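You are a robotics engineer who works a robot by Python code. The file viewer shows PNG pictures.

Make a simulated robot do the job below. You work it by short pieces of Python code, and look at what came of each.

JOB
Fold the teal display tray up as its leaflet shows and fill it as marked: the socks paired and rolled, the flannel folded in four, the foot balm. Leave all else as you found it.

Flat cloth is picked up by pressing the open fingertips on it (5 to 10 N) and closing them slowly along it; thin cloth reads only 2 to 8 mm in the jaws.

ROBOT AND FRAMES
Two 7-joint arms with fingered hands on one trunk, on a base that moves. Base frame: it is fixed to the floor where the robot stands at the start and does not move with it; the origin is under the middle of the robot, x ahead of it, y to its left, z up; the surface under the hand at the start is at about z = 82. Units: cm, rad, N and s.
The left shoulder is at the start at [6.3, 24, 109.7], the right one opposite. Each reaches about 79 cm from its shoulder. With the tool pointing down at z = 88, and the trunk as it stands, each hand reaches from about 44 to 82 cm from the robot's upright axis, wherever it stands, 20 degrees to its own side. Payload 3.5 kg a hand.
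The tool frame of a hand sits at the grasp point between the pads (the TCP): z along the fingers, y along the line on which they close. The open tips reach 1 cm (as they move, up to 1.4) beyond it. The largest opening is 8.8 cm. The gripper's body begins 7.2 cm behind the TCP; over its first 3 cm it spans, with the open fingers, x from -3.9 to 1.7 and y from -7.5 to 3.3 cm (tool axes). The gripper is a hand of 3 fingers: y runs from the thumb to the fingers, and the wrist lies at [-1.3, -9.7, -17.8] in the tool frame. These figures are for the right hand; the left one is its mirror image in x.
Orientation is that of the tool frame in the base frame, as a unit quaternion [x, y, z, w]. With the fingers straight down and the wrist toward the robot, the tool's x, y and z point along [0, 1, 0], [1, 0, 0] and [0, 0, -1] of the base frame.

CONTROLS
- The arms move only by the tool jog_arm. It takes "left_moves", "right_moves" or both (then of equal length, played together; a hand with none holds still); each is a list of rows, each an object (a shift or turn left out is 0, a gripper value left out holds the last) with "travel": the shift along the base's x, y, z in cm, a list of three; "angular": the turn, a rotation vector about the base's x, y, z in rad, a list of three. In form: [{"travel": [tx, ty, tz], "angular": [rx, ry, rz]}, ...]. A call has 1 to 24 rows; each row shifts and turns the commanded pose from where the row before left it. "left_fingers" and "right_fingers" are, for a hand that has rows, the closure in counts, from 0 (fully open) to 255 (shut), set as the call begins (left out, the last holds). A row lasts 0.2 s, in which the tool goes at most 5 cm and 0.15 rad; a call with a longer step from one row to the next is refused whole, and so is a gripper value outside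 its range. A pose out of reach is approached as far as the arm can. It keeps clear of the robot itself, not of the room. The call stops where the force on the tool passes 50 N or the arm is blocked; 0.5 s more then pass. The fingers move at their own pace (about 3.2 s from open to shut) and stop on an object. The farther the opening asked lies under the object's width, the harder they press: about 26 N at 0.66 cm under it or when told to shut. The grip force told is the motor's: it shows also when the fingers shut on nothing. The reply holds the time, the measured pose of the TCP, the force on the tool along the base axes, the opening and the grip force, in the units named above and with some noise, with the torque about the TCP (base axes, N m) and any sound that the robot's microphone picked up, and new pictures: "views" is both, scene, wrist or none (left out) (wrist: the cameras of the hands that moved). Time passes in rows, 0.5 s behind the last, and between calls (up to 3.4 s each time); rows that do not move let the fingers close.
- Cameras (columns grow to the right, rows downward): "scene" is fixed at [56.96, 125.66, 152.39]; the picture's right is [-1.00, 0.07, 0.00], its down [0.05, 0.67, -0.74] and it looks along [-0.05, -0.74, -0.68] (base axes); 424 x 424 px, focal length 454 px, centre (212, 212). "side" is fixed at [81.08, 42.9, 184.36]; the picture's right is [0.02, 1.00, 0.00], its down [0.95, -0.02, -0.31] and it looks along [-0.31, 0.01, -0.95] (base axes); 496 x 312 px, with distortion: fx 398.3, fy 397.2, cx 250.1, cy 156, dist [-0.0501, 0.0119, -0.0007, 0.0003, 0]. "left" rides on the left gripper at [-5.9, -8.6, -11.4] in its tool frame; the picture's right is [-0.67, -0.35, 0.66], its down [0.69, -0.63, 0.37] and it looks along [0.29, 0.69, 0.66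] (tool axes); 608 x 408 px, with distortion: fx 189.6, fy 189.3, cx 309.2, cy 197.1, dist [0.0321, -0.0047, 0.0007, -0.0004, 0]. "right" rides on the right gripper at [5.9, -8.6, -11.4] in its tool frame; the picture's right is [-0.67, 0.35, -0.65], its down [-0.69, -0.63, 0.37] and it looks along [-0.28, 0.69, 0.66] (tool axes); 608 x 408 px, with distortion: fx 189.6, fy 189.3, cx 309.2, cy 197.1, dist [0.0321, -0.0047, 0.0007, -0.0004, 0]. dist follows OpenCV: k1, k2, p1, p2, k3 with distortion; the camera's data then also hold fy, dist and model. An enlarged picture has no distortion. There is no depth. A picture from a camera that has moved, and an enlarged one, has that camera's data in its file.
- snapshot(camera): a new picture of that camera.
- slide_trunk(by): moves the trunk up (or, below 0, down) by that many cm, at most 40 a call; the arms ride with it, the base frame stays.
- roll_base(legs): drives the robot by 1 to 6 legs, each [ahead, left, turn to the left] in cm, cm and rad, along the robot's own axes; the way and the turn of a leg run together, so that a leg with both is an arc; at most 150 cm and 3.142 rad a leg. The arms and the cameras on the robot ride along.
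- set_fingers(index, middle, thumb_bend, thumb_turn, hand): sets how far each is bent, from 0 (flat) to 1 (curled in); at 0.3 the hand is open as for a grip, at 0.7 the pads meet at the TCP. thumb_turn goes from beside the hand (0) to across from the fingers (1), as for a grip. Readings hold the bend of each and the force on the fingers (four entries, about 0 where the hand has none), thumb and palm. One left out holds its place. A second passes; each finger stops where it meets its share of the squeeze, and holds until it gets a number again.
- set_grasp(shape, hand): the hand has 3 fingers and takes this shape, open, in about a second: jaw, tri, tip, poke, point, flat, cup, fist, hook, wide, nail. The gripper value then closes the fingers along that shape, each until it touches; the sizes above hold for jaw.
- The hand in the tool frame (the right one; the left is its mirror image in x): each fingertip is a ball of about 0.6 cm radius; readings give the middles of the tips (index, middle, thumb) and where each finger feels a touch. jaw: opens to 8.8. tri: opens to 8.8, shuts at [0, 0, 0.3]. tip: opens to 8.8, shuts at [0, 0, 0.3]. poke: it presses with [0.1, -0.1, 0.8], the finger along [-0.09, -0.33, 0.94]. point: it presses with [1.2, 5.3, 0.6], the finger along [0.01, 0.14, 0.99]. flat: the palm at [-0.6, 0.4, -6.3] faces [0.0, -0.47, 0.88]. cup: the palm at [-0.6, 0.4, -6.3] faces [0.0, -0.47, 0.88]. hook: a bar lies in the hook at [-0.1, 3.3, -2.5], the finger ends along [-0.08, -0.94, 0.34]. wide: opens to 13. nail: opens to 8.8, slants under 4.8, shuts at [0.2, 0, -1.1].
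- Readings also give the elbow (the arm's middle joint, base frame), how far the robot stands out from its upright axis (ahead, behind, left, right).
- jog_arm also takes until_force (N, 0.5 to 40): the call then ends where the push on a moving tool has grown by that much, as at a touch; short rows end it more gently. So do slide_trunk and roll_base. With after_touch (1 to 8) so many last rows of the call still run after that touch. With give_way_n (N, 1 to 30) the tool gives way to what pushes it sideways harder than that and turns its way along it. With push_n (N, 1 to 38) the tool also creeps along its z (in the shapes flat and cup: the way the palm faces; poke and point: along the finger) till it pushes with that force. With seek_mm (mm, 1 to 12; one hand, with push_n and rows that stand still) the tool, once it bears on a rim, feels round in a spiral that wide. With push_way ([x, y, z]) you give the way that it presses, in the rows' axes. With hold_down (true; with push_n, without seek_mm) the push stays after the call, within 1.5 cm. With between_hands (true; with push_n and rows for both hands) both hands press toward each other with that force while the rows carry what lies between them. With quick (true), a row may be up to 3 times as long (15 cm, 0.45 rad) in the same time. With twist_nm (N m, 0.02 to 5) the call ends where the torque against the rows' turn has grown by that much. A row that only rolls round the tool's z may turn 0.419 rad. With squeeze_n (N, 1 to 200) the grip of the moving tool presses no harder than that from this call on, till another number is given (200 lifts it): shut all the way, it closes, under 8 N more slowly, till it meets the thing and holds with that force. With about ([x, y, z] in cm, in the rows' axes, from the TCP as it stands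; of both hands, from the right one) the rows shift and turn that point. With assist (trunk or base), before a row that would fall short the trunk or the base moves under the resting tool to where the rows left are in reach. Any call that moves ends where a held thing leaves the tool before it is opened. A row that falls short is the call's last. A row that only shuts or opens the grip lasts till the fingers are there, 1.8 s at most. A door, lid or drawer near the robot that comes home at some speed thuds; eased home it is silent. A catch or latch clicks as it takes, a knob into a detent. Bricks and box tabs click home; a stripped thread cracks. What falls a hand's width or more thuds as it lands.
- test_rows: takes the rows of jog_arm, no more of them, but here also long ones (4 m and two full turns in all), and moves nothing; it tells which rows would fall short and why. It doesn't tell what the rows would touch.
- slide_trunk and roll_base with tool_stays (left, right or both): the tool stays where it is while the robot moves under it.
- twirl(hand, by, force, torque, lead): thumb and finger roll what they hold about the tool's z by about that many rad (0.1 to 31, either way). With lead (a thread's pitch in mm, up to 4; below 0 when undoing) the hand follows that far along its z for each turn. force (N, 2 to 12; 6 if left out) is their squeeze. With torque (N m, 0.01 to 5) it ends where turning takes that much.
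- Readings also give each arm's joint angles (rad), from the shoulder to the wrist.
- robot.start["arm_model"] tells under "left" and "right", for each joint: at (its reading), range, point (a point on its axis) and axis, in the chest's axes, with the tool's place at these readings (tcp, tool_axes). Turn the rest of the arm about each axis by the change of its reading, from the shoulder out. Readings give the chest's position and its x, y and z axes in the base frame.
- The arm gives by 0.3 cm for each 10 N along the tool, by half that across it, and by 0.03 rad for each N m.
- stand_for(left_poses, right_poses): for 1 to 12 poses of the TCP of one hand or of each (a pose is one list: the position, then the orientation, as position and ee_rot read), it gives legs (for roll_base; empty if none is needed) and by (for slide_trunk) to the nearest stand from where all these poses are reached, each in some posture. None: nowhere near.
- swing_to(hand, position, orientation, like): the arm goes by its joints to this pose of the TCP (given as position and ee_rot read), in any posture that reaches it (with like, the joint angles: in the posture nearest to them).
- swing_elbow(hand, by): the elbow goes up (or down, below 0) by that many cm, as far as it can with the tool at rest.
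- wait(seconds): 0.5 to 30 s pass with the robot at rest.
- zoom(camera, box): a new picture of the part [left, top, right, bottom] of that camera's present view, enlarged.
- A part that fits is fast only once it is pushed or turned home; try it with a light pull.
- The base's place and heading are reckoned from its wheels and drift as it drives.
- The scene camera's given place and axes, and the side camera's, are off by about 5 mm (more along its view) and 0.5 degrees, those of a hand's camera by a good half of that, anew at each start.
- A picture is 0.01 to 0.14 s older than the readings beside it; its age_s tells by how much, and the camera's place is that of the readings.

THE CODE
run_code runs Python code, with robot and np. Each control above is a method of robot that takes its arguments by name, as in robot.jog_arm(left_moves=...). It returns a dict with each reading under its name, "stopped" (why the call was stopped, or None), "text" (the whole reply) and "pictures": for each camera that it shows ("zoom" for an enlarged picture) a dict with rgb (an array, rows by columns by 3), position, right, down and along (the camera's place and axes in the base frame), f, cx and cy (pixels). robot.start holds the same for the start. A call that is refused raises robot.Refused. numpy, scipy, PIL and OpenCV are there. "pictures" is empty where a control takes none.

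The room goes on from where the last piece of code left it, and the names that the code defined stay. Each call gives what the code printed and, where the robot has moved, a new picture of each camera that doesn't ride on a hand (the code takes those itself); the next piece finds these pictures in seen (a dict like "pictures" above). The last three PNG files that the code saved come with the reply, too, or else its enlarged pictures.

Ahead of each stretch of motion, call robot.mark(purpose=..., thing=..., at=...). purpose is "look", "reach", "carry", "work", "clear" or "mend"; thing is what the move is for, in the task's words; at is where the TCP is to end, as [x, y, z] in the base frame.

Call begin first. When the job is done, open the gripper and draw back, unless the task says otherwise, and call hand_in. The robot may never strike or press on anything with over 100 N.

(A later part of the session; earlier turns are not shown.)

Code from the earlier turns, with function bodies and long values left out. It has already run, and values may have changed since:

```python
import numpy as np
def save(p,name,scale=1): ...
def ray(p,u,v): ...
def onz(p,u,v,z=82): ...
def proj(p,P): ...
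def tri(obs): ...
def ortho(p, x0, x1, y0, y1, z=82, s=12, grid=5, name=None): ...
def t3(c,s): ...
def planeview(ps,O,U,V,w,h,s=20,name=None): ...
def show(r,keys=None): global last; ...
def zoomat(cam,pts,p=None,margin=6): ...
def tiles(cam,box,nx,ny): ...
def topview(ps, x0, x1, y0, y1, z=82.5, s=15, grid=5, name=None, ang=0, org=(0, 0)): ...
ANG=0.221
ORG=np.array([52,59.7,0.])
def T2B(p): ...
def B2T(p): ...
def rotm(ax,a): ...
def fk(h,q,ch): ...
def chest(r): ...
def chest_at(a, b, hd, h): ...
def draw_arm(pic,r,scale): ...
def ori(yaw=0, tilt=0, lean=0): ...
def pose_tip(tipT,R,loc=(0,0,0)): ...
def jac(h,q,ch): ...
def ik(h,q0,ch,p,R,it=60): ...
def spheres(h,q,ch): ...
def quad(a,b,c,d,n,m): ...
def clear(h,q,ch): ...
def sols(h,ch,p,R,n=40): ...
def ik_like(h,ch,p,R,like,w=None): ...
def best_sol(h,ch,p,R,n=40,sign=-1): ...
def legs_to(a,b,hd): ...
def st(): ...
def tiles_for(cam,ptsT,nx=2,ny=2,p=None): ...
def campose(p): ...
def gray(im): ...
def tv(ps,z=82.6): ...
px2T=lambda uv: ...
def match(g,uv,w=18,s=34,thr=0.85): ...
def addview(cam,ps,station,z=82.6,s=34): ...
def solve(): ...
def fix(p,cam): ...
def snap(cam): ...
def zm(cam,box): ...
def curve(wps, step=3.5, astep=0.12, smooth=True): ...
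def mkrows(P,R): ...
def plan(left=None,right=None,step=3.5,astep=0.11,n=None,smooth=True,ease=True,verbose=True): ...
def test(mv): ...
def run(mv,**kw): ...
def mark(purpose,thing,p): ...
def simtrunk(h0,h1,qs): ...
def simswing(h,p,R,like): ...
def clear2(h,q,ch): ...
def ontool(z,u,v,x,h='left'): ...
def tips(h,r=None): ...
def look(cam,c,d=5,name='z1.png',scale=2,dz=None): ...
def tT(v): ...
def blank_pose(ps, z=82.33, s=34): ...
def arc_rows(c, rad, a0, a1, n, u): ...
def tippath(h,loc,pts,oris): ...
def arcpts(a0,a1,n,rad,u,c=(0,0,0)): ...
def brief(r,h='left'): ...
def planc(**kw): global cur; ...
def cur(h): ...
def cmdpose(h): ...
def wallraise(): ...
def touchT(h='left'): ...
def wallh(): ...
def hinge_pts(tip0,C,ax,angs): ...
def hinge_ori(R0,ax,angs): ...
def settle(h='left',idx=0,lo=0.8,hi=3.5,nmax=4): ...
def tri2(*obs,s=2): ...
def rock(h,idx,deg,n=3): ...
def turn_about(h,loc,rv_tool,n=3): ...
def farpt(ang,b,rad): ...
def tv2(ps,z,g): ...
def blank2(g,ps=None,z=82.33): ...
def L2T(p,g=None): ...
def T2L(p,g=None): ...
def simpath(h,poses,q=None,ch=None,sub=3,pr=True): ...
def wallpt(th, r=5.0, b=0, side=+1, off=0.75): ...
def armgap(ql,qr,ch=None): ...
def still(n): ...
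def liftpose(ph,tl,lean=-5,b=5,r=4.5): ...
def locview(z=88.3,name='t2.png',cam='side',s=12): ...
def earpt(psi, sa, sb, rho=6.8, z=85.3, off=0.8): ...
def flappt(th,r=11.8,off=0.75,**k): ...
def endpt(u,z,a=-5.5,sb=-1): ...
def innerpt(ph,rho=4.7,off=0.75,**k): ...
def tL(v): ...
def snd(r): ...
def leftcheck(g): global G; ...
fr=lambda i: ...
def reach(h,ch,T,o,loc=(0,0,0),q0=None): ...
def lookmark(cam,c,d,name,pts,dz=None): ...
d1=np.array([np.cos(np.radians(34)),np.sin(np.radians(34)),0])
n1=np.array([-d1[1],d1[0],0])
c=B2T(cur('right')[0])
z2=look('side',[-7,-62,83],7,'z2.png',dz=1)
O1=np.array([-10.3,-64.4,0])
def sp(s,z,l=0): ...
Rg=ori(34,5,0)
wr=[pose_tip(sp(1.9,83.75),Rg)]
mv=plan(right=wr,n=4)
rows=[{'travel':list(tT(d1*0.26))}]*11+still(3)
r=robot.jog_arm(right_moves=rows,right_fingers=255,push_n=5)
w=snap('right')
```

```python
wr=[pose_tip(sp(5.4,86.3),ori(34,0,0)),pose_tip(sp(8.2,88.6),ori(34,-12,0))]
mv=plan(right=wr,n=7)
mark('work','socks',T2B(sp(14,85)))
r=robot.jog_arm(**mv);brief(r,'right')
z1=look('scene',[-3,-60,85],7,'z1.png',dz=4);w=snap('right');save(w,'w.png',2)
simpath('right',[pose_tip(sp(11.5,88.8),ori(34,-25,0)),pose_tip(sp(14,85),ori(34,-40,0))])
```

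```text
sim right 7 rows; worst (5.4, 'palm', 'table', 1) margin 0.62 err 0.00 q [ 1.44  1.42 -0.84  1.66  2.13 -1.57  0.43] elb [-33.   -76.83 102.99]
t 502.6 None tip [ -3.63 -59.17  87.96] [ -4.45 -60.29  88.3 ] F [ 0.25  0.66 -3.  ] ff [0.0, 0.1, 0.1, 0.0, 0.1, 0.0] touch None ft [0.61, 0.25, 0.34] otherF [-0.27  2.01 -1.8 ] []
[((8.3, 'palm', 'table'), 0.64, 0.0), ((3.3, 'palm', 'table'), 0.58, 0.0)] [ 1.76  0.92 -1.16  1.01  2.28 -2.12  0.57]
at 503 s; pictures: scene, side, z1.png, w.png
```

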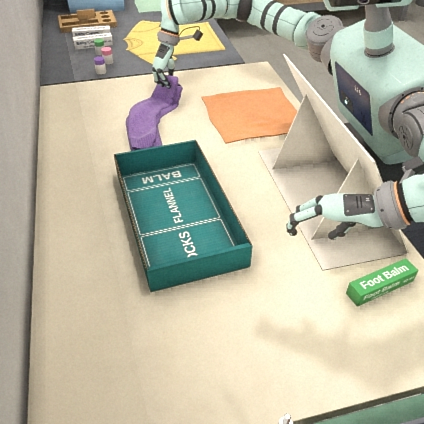

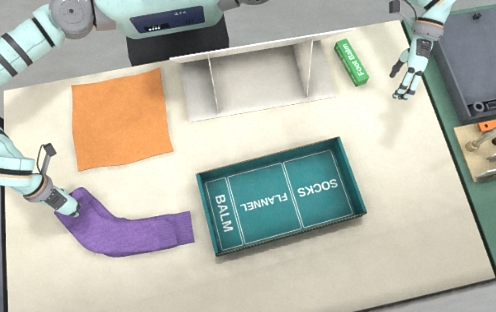

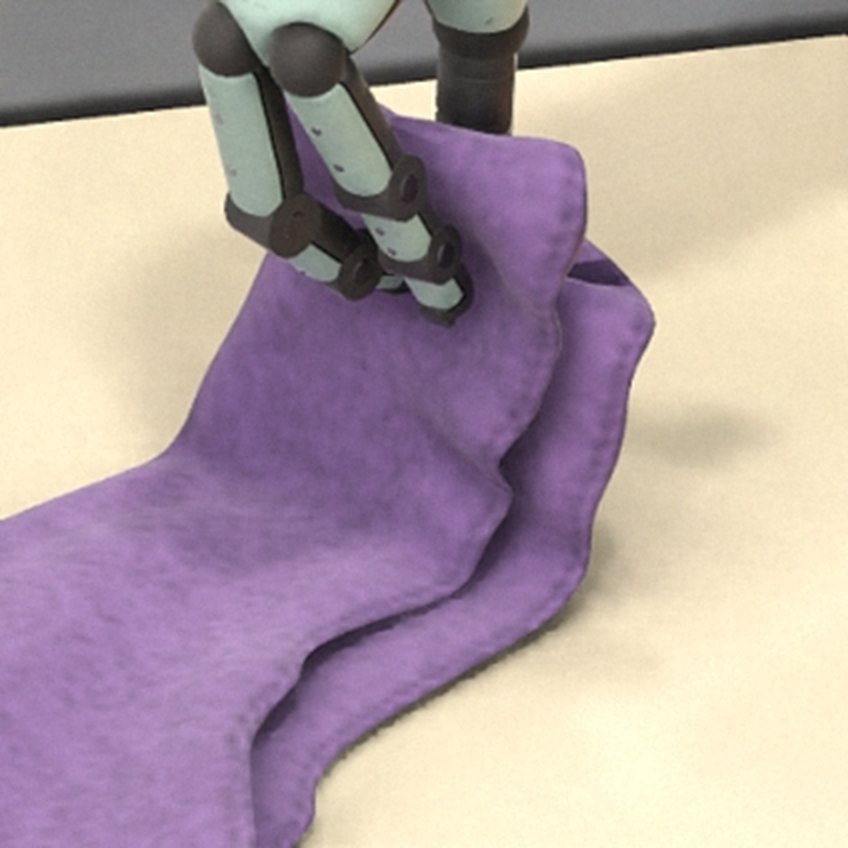

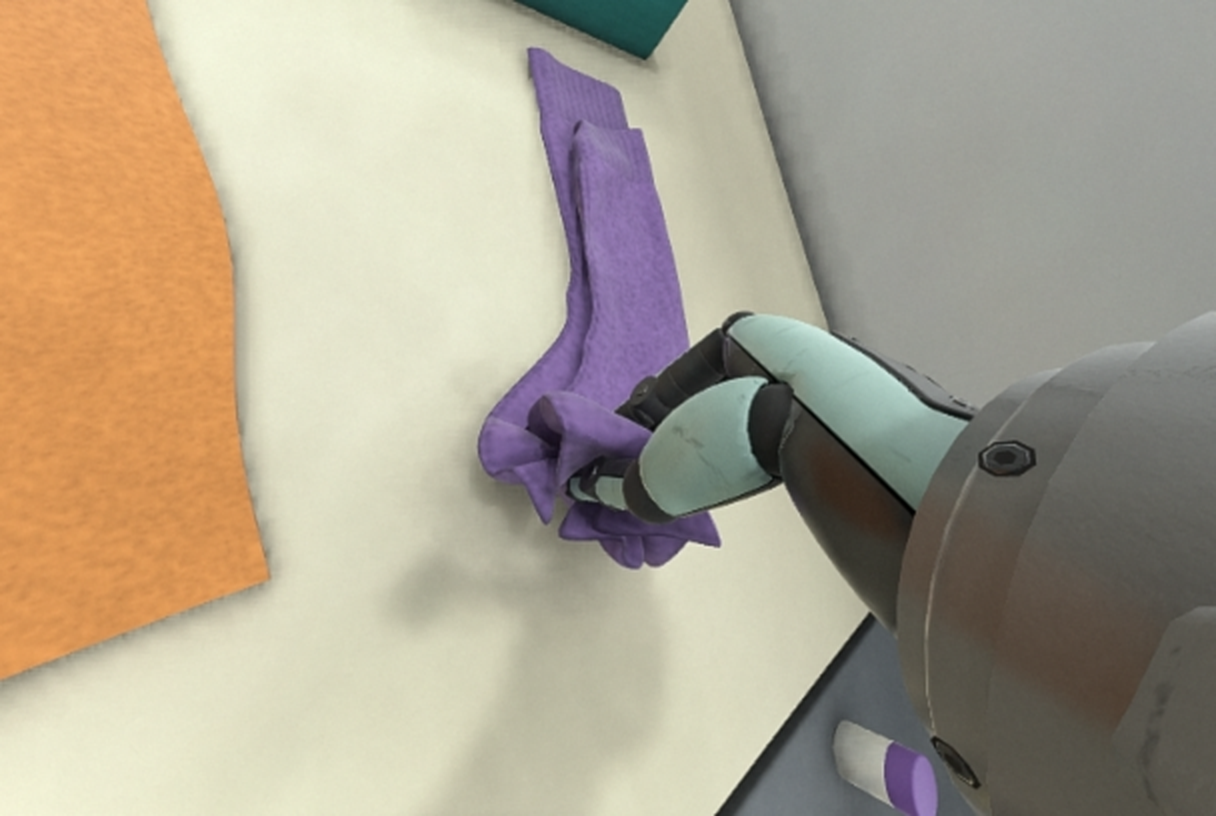

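```python
wr=[pose_tip(sp(11.5,88.7,0.2),ori(34,-25,0)),pose_tip(sp(14.3,85.3,0.5),ori(35,-38,0))]
mv=plan(right=wr,n=8)
r=robot.jog_arm(**mv);brief(r,'right')
z1=look('scene',[0,-57,85],7,'z1.png',dz=4);z2=look('side',[0,-57,84],8,'z2.png',dz=1);w=snap('right');save(w,'w.png',2)
```

```text
sim right 8 rows; worst (3.8, 'palm', 'table', 8) margin 0.60 err 0.00 q [ 1.75  0.94 -1.14  1.06  2.27 -2.09  0.57] elb [-21.95 -65.47 102.62]
t 504.7 None tip [  0.84 -55.5   84.88] [  0.26 -56.48  85.75] F [-0.62  0.45 -0.9 ] ff [0.0, 0.0, 0.0, 0.0, 0.0, 0.1] touch None ft [0.61, 0.25, 0.34] otherF [-0.12  1.77 -1.2 ] []
at 505 s; pictures: scene, side, z1.png, z2.png, w.png
```

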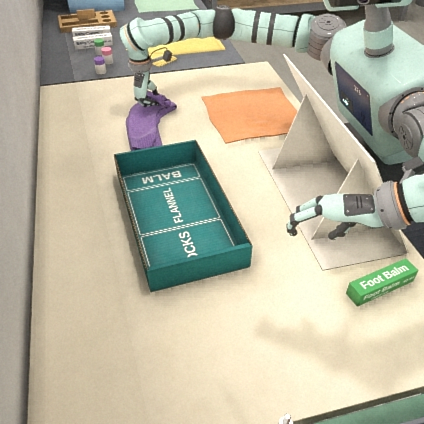

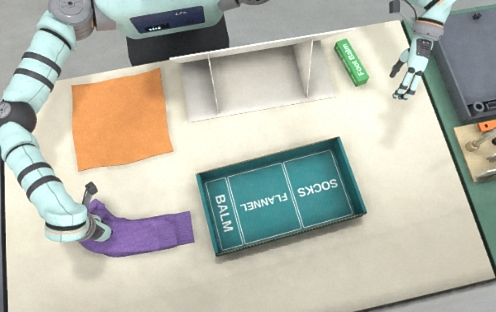

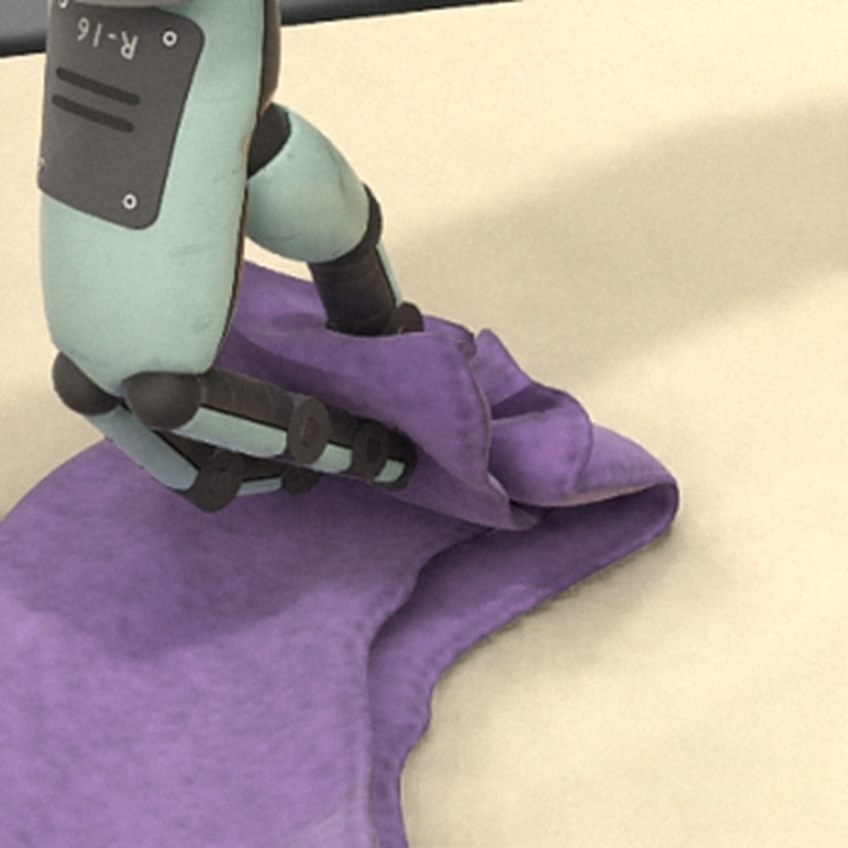

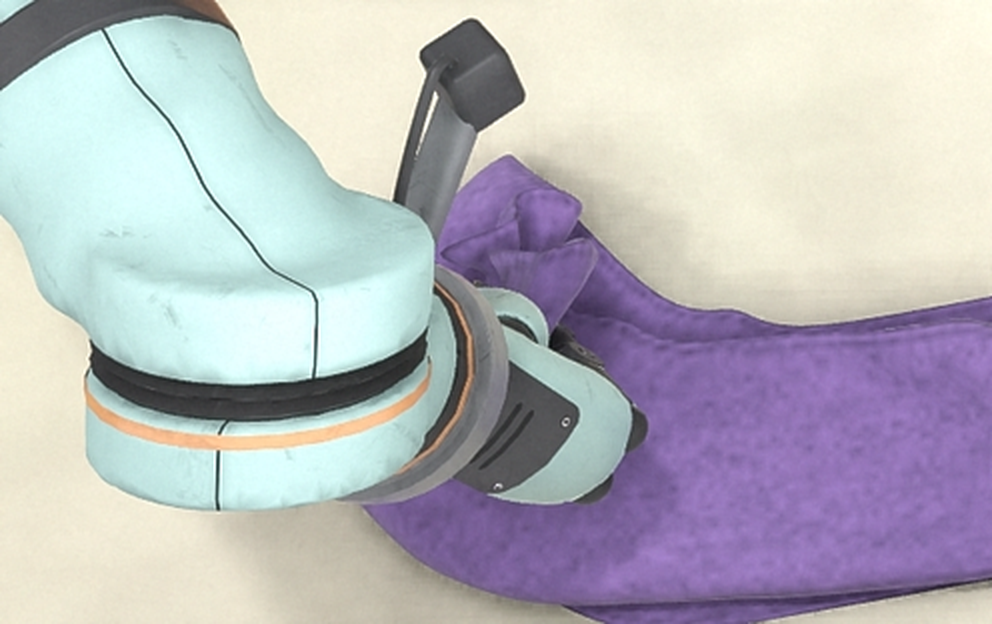

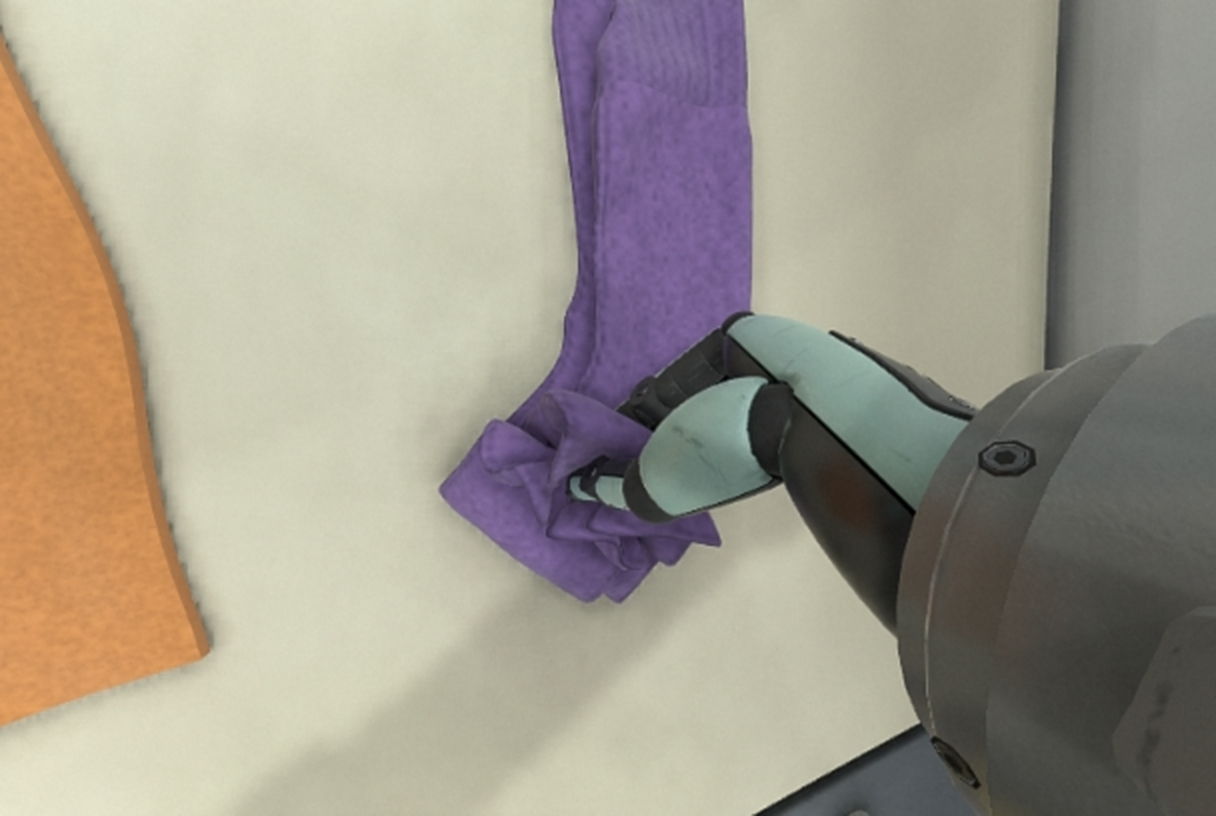

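```python
st()
look('side',(0,-52,83),20,'a.png')
look('scene',(0,-52,83),20,'b.png')
p=snap('right'); save(p['rgb'],'c.png') if False else None
from PIL import Image
Image.fromarray(p['rgb']).resize((1216,816)).save('c.png')
```

```text
robot T [-61.16 -27.13] -0.038 trunk [-10.0, 35.5]
  left T [ -9.9   20.48 102.74] q [ 0.13  1.5   0.88  1.56  2.4  -1.61  0.35] elbT [-45.18  26.55  98.9 ] (6.8, 'cam', 'stand')
  right T [  1.19 -55.99  85.3 ] q [ 1.74  0.96 -1.15  1.09  2.27 -2.08  0.58] elbT [-22.39 -65.89 102.7 ] (3.7, 'palm', 'table')
at 505 s; pictures: a.png, b.png, c.png
```

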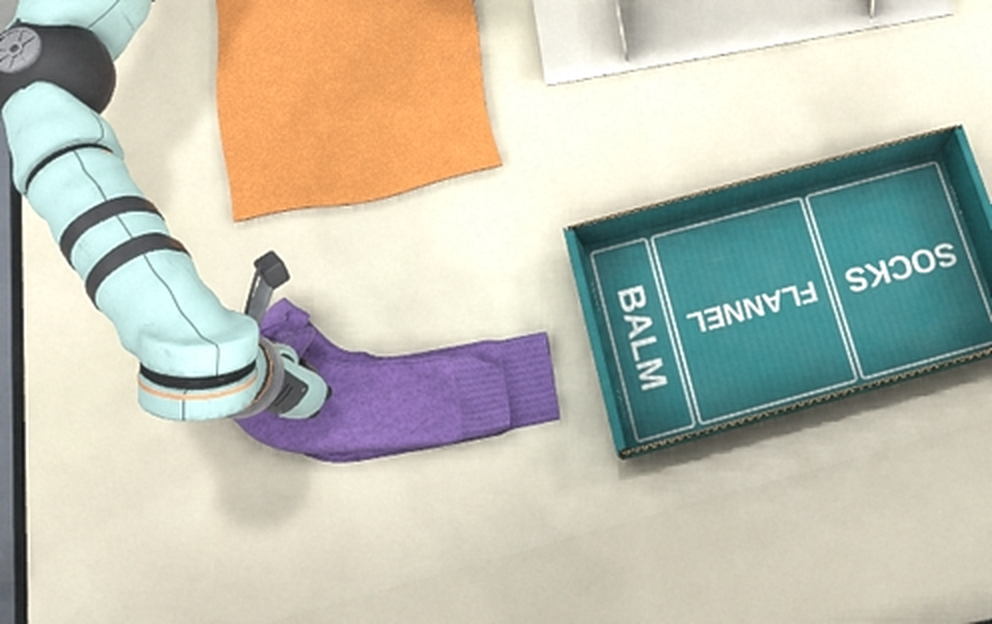

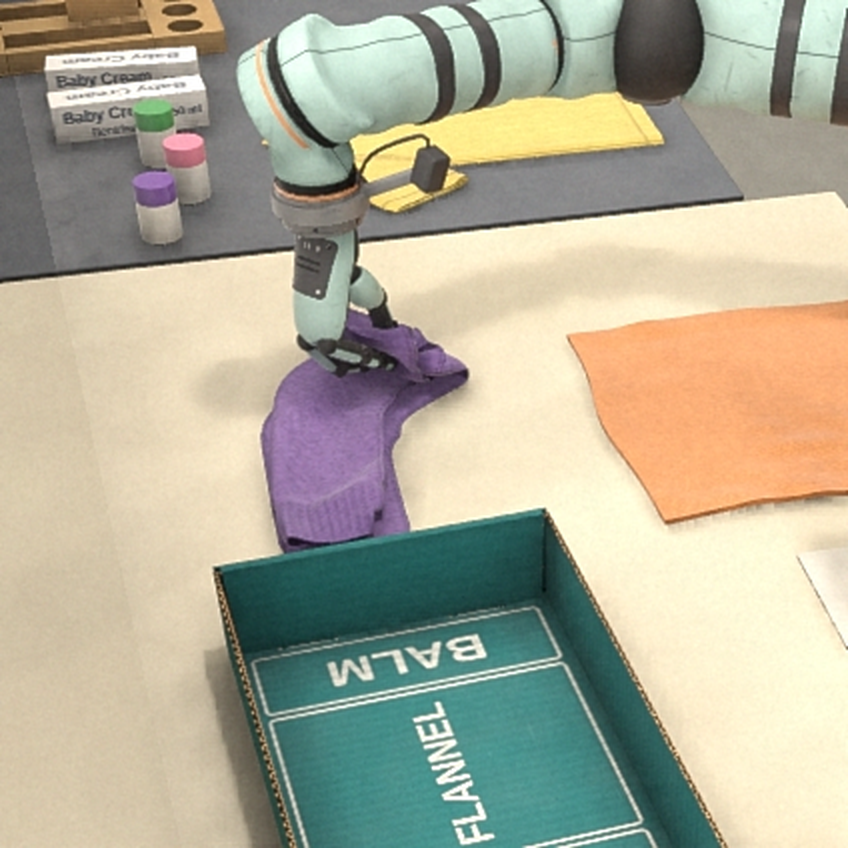

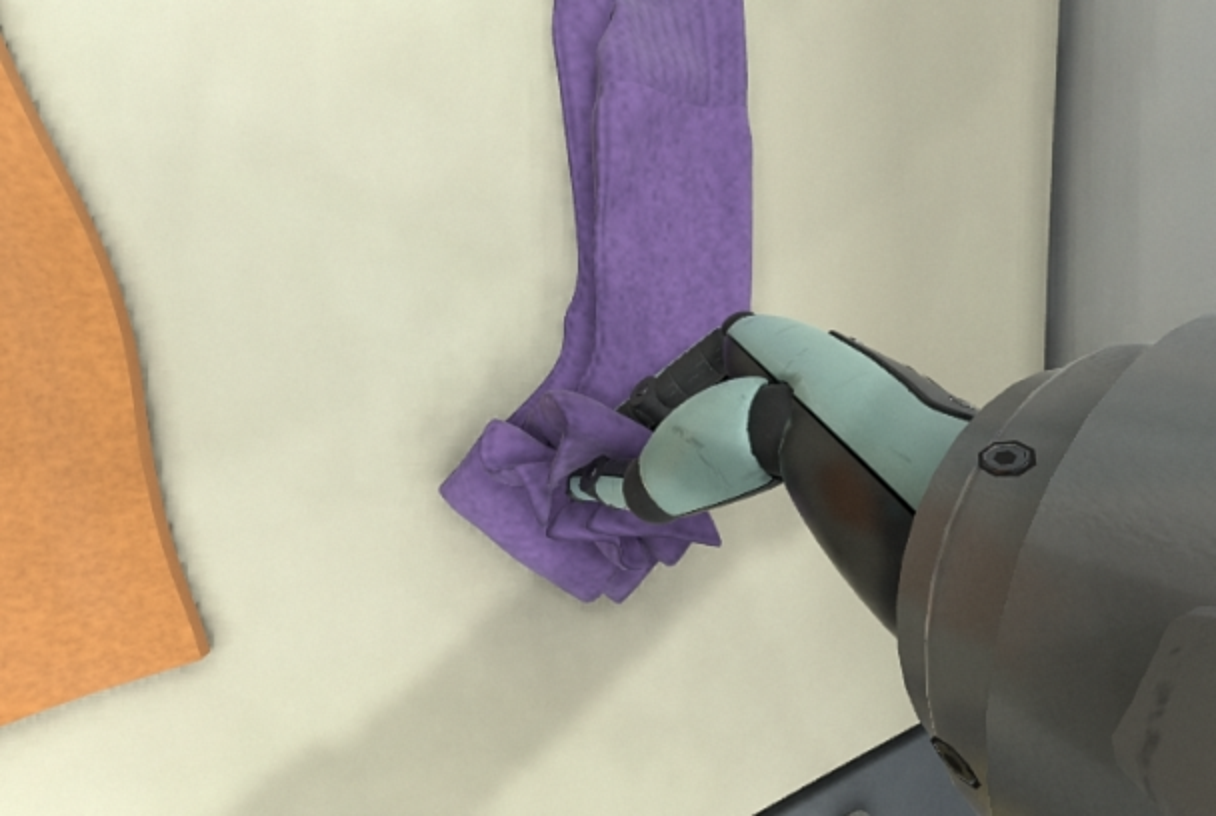

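```python
look('scene',(-1,-57,84),8,'a.png')
z=robot.zoom(camera='right',box=[190,150,400,330])['pictures']['zoom']
Image.fromarray(z['rgb']).resize((z['rgb'].shape[1]*2,z['rgb'].shape[0]*2)).save('b.png')
```

```text
at 505 s; pictures: a.png, b.png
```

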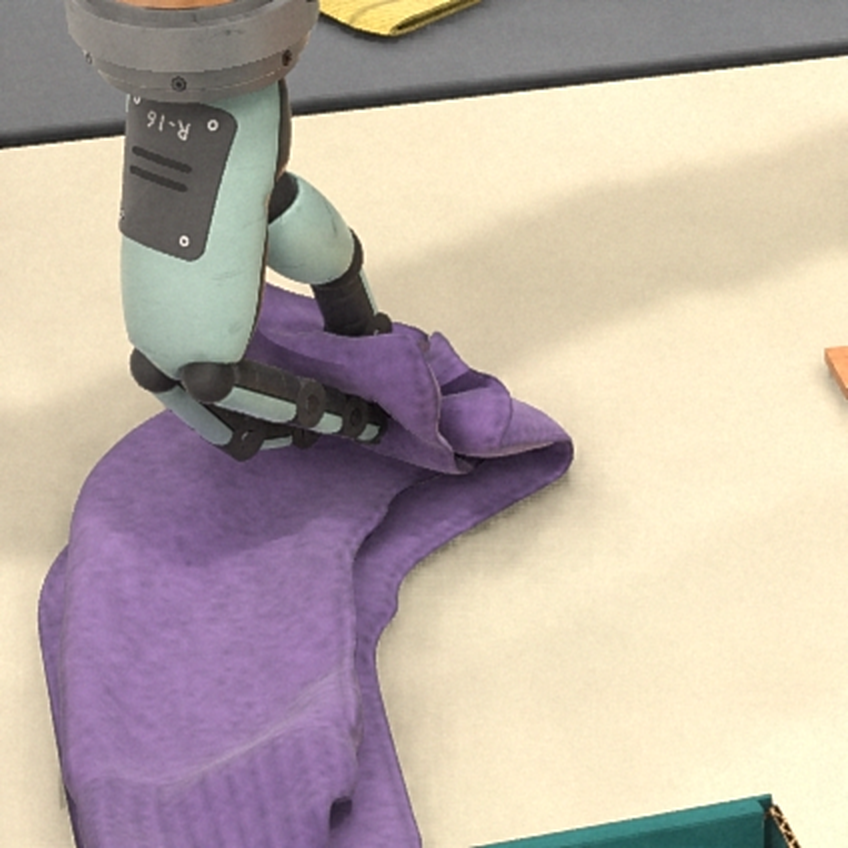

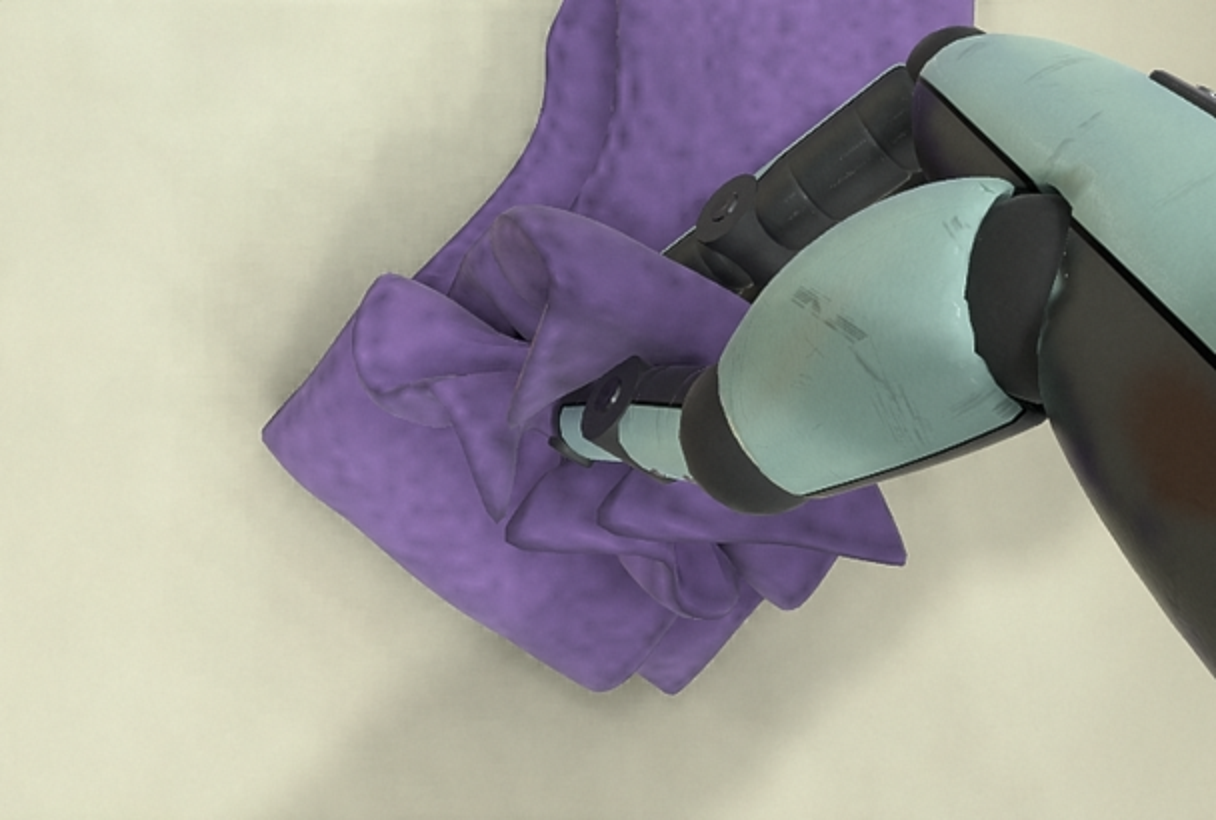

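```python
p0,R0,q0=cur('right')
T0=B2T(p0)
up=np.array([0,0,1.])
pre=[{'travel':list(tT(0.10*d1+0.18*up))} for _ in range(4)]
off=4*(0.10*d1+0.18*up)
W=[pose_tip(T0+off+1.6*d1+1.2*up,ori(35,-36,0)),pose_tip(T0+off+2.4*d1+3.6*up,ori(35,-26,0)),pose_tip(sp(14.0,91.2,0.4),ori(34,-5,0)),pose_tip(sp(10.6,89.5,0.3),ori(34,12,0))]
_c=cur
cur=lambda h:(p0+tT(off),R0,q0)
m=plan(right=W,n=13)
cur=_c
rows=pre+m['right_moves']
print(len(rows)); print(robot.test_rows(right_moves=rows)['text'][:300])
mark('reach','socks',W[-1][0])
r=robot.jog_arm(right_moves=rows,right_fingers=120,views='wrist');brief(r,'right')
Image.fromarray(r['pictures']['right']['rgb']).resize((1216,816)).save('c.png')
look('scene',(-1,-57,84),8,'a.png')
look('side',(0,-56,83),10,'b.png')
```

```text
sim right 13 rows; worst (5.5, 'palm', 'table', 1) margin 0.59 err 0.00 q [ 1.1   1.54 -0.59  1.83  1.94 -0.97  0.2 ] elb [-37.77 -79.31 101.69]
17
every row is in reach
right fingertips at the last pose, as now bent (base frame): [[62.9, 3.1, 89.2], [63.8, 1.8, 89.3], [62.4, 1.8, 88.9]]
t 508.6 None tip [  0.47 -56.26  89.79] [ -4.04 -59.96  88.69] F [-0.64  0.35 -1.8 ] ff [0.0, 0.1, 0.0, 0.0, 0.0, 0.0] touch None ft [0.55, 2.87, 0.36] otherF [-0.55  1.66 -0.4 ] []
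at 509 s; pictures: scene, side, c.png, a.png, b.png
```

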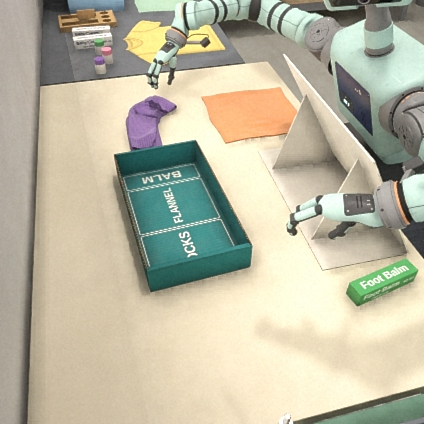

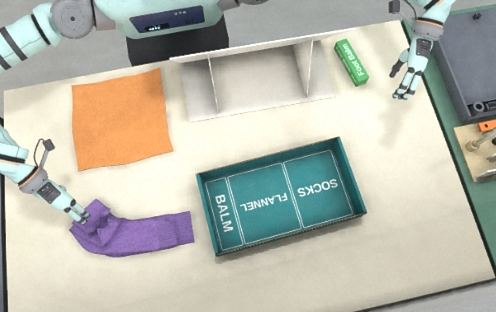

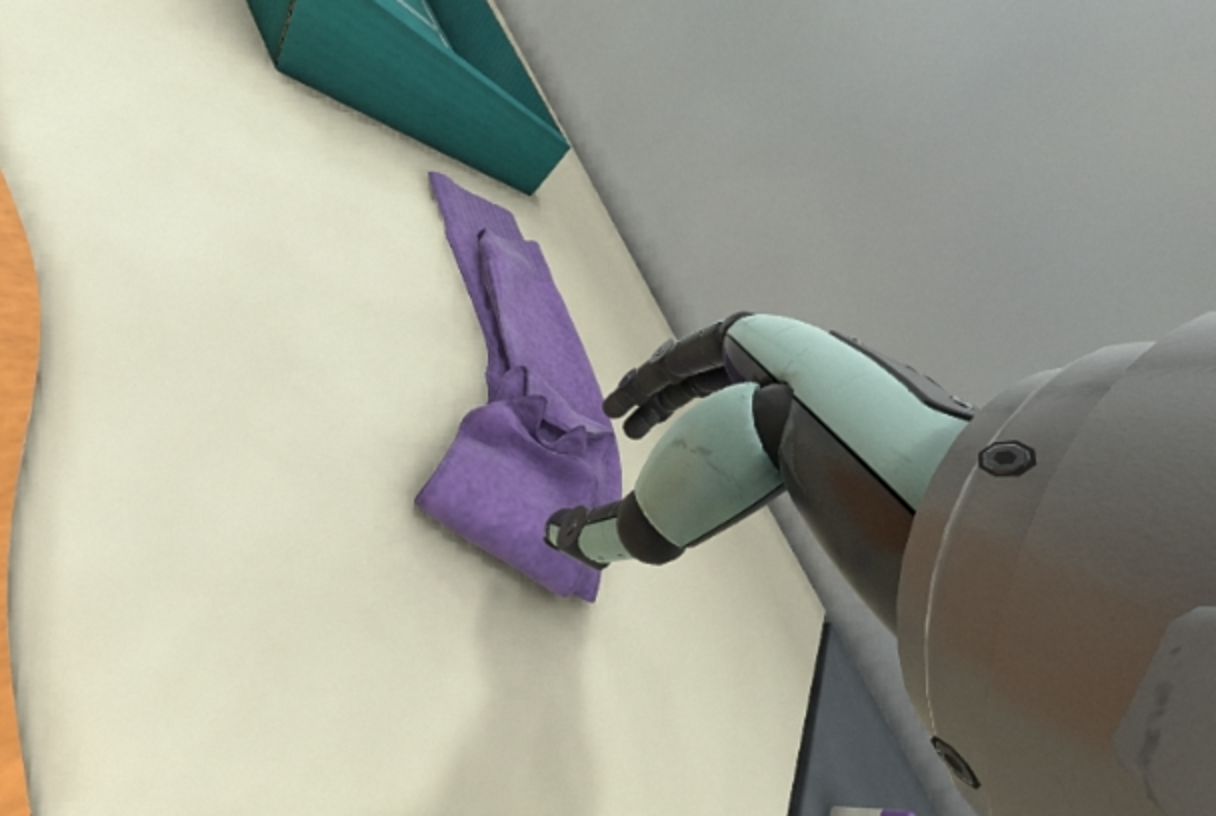

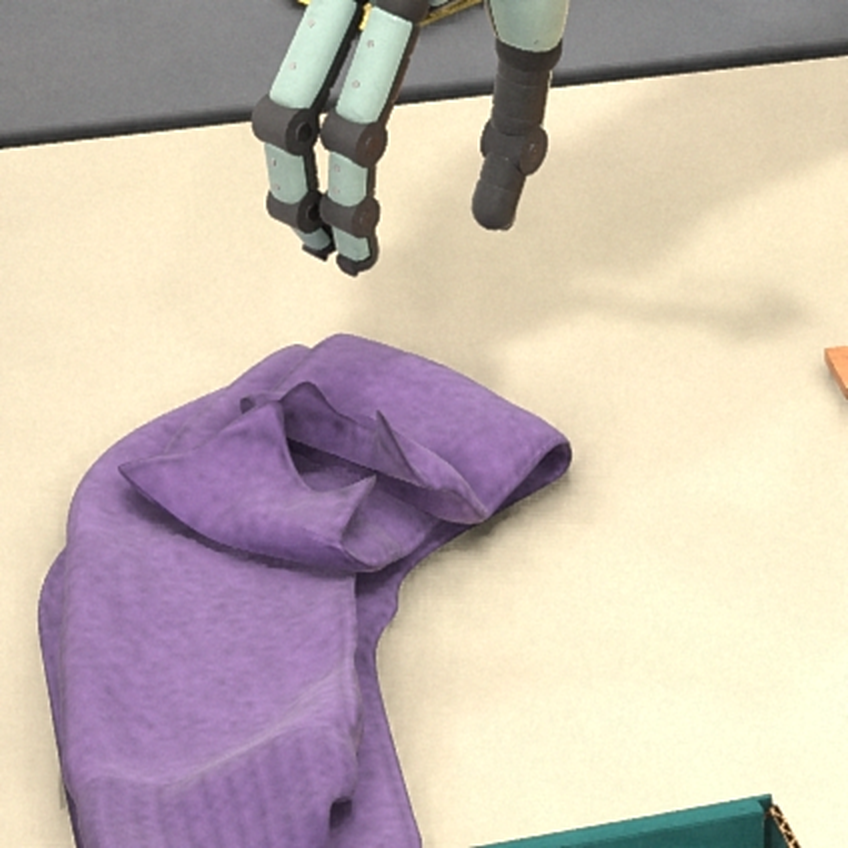

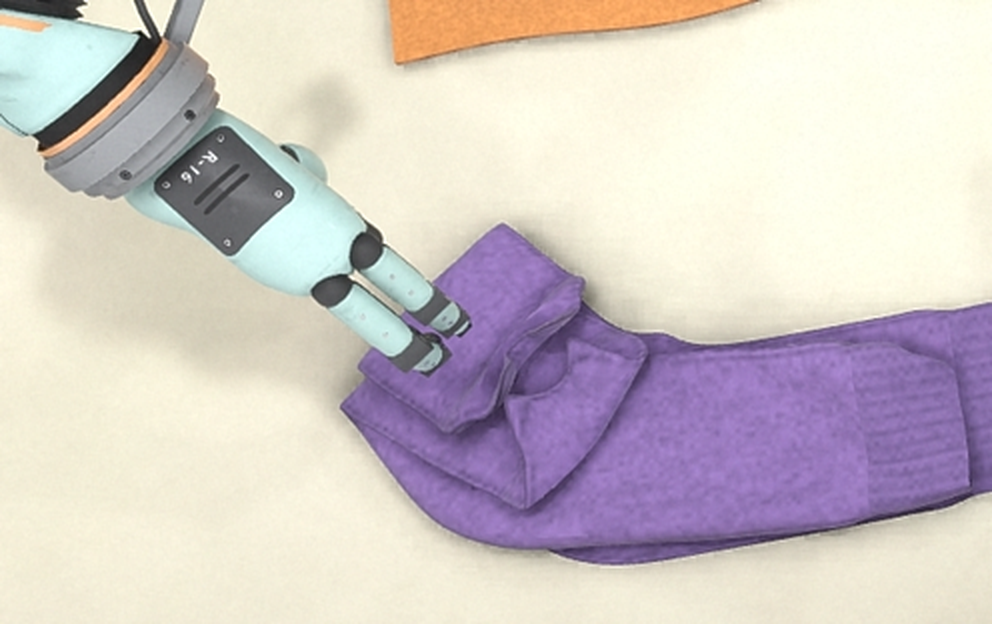

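```python
zs=look('side',(3,-49,83),18,None)
topview([zs],-10,16,-68,-30,z=83.2,s=28,grid=2,name='a.png',ang=ANG,org=ORG)
pr=snap('right')
topview([pr],-10,16,-68,-30,z=83.2,s=28,grid=2,name='b.png',ang=ANG,org=ORG)
print(d1,n1,sp(9,83),sp(18,83))
```

```text
[0.83 0.56 0.  ] [-0.56  0.83  0.  ] [ -2.84 -59.37  83.  ] [  4.62 -54.33  83.  ]
at 509 s; pictures: a.png, b.png
```

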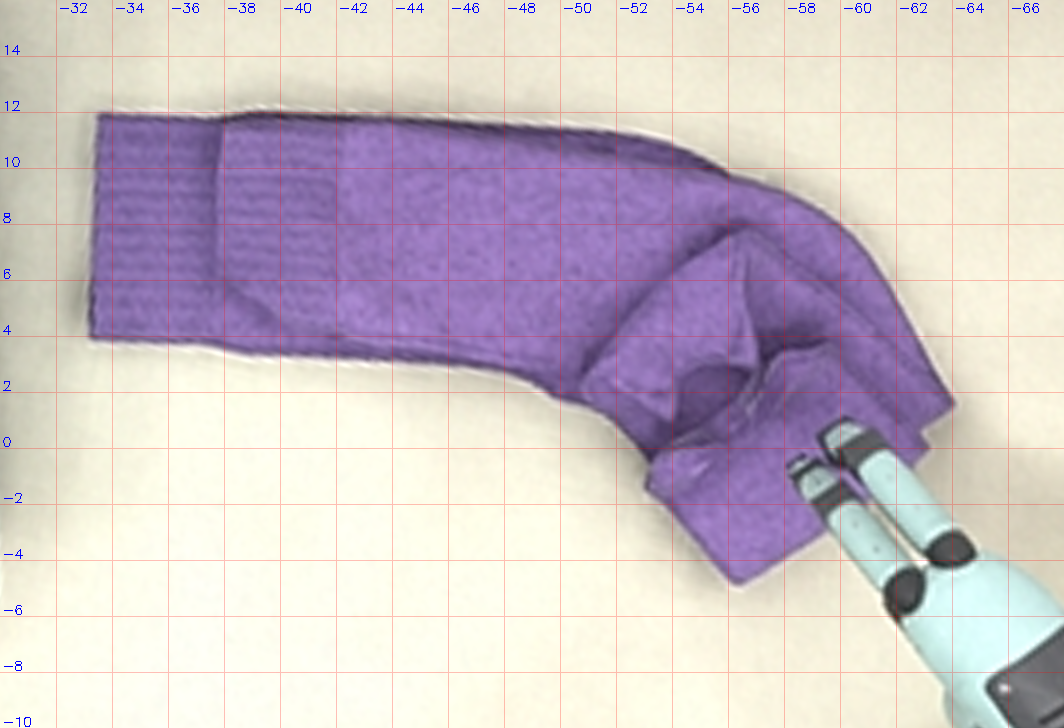

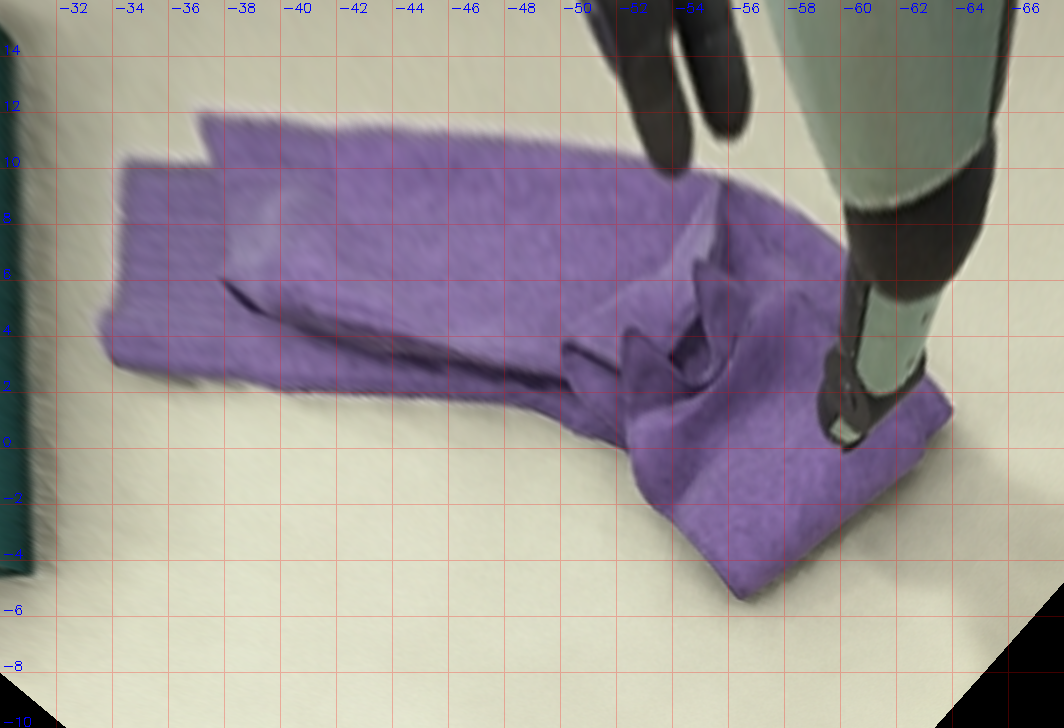

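```python
def dirv(y): return np.array([np.cos(np.radians(y)),np.sin(np.radians(y)),0])
def sockpics(c,d=8):
    p=snap('right');Image.fromarray(p['rgb'][60:360,130:480]).resize((1050,900),Image.LANCZOS).save('c.png')
    look('scene',(c[0],c[1],84.5),d,'a.png');look('side',(c[0],c[1],83),d+2,'b.png')
W=[pose_tip(sp(10.0,86.5,-0.5),ori(36,12,0)),pose_tip(sp(9.9,84.2,-0.7),ori(36,12,0))]
mark('reach','socks',T2B(sp(9.9,83.4,-0.7)))
r=robot.jog_arm(**plan(right=W,n=6),right_fingers=163);brief(r,'right')
r=robot.jog_arm(right_moves=[{'travel':[0,0,-0.17]} for _ in range(8)],until_force=5);brief(r,'right')
print(B2T(r['right_position']))
sockpics((-1,-58))
```

```text
sim right 6 rows; worst (5.4, 'palm', 'table', 6) margin 0.69 err 0.02 q [ 0.97  1.5  -0.58  1.79  1.93 -0.87  0.03] elb [-38.28 -79.58  99.25]
t 510.2 None tip [ -0.21 -57.75  84.29] [ -3.39 -60.77  83.41] F [ 0.44 -1.23 -1.4 ] ff [0.0, 0.1, 0.0, 0.0, 0.0, 0.1] touch None ft [0.47, 2.18, 0.26] otherF [-0.53  1.76 -0.3 ] []
t 512.1 stopped in row 7 (right hand): the force on the tool changed by as much as was asked; the commanded pose now lies on the row's line, as far along as the tool got tip [ -0.23 -57.74  83.74] [ -3.4  -60.53  82.69] F [0.24 0.15 0.1 ] ff [0.0, 0.1, 0.0, 0.0, 2.2, 0.0] touch [None, None, [0.27, -2.6, 0.98]] ft [0.47, 2.18, 0.26] otherF [-0.6   1.88 -0.1 ] []
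[ -1.72 -59.41  83.54]
at 512 s; pictures: scene, side, c.png, a.png, b.png
```

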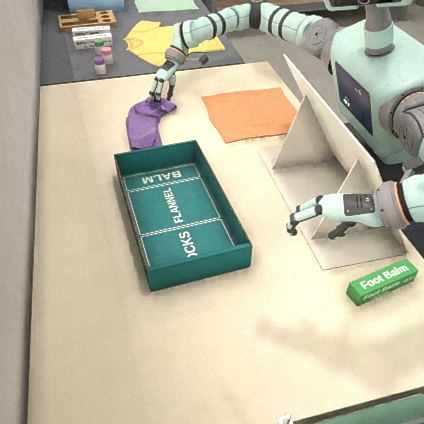

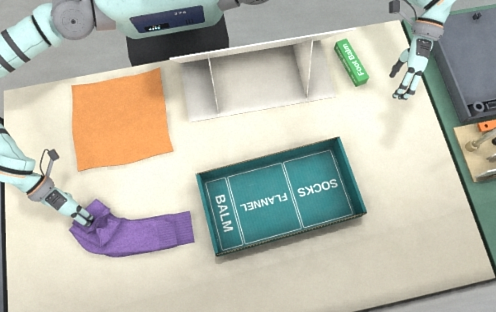

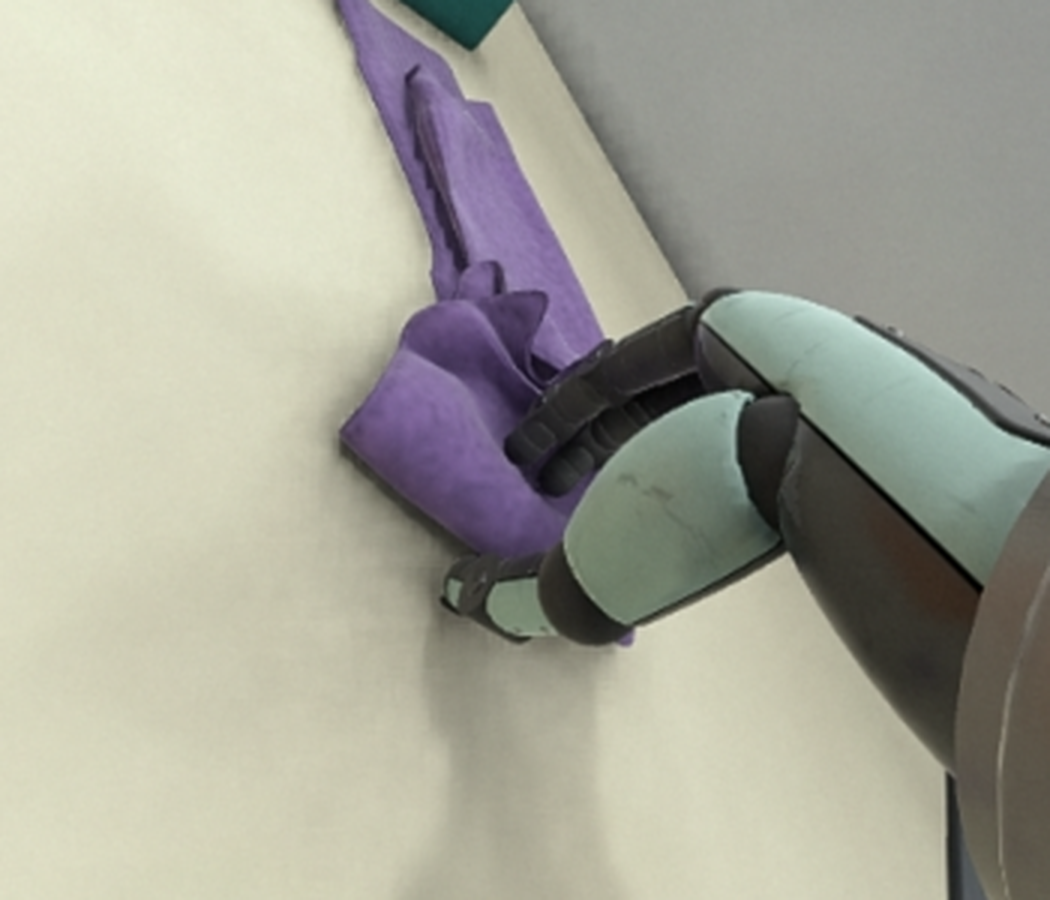

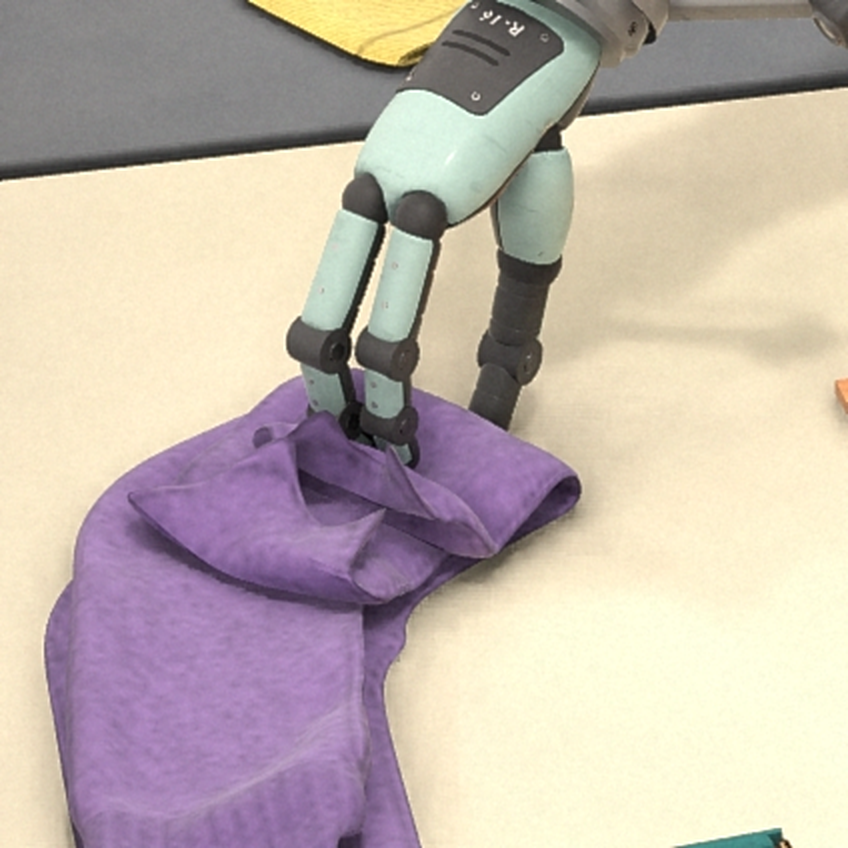

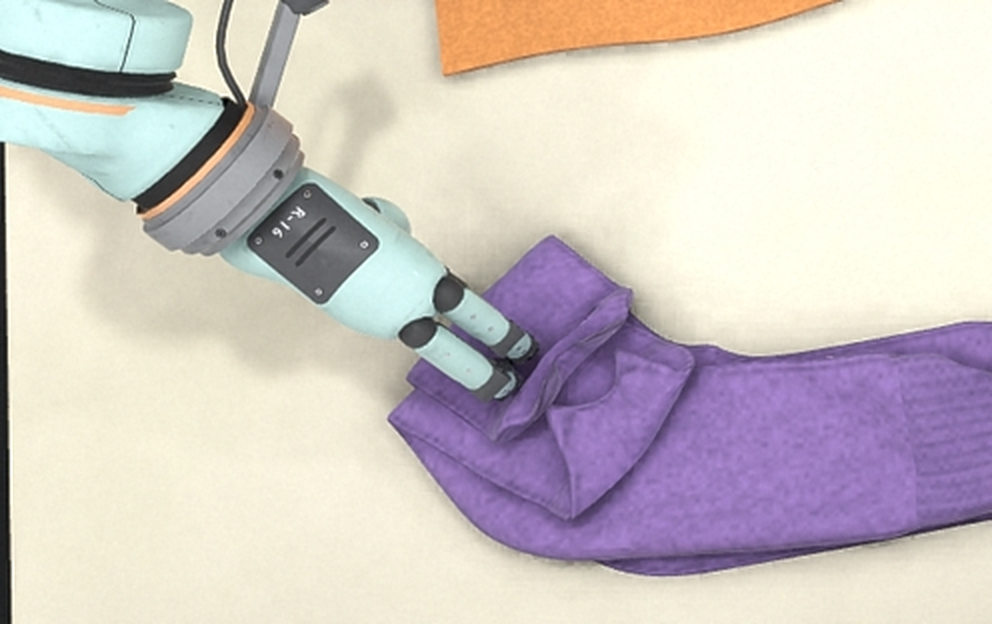

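```python
mark('work','socks',T2B(sp(11.5,83.3,-0.7)))
rows=[{'travel':list(tT(0.25*dirv(36)+np.array([0,0,-0.04])))} for _ in range(6)]+still(4)
r=robot.jog_arm(right_moves=rows,right_fingers=255,push_n=5);brief(r,'right');print(B2T(r['right_position']),r['right_width'] if 'right_width' in r else [k for k in r])
sockpics((0,-57))
```

```text
t 514.4 None tip [ -0.38 -57.86  83.19] [ -1.12 -58.99  82.95] F [ 0.28 -1.5   4.9 ] ff [0.0, 0.0, 0.0, 0.0, 0.0, 0.0] touch None ft [0.47, 0.43, 0.41] otherF [-0.8   1.92 -0.5 ] []
[ -0.52 -58.54  83.5 ] ['stopped', 'text', 't', 'left_position', 'left_ee_rot', 'left_ft_force', 'left_mean force', 'left_wrist_torque', 'left_grip_width', 'left_finger_force', 'left_shape', 'left_bend', 'left_finger forces', 'left_fingertips', 'left_joint angles', 'left_elbow', 'right_position', 'right_ee_rot', 'right_ft_force', 'right_mean force', 'right_wrist_torque', 'right_grip_width', 'right_finger_force', 'right_shape', 'right_bend', 'right_finger forces', 'right_fingertips', 'right_joint angles', 'right_elbow', "right joints allow a turn about the tool's z of", 'trunk travel left (down, up)', 'robot x, y, heading', 'stands out', 'chest position', 'chest axes', 'pictures']
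at 514 s; pictures: scene, side, c.png, a.png, b.png
```

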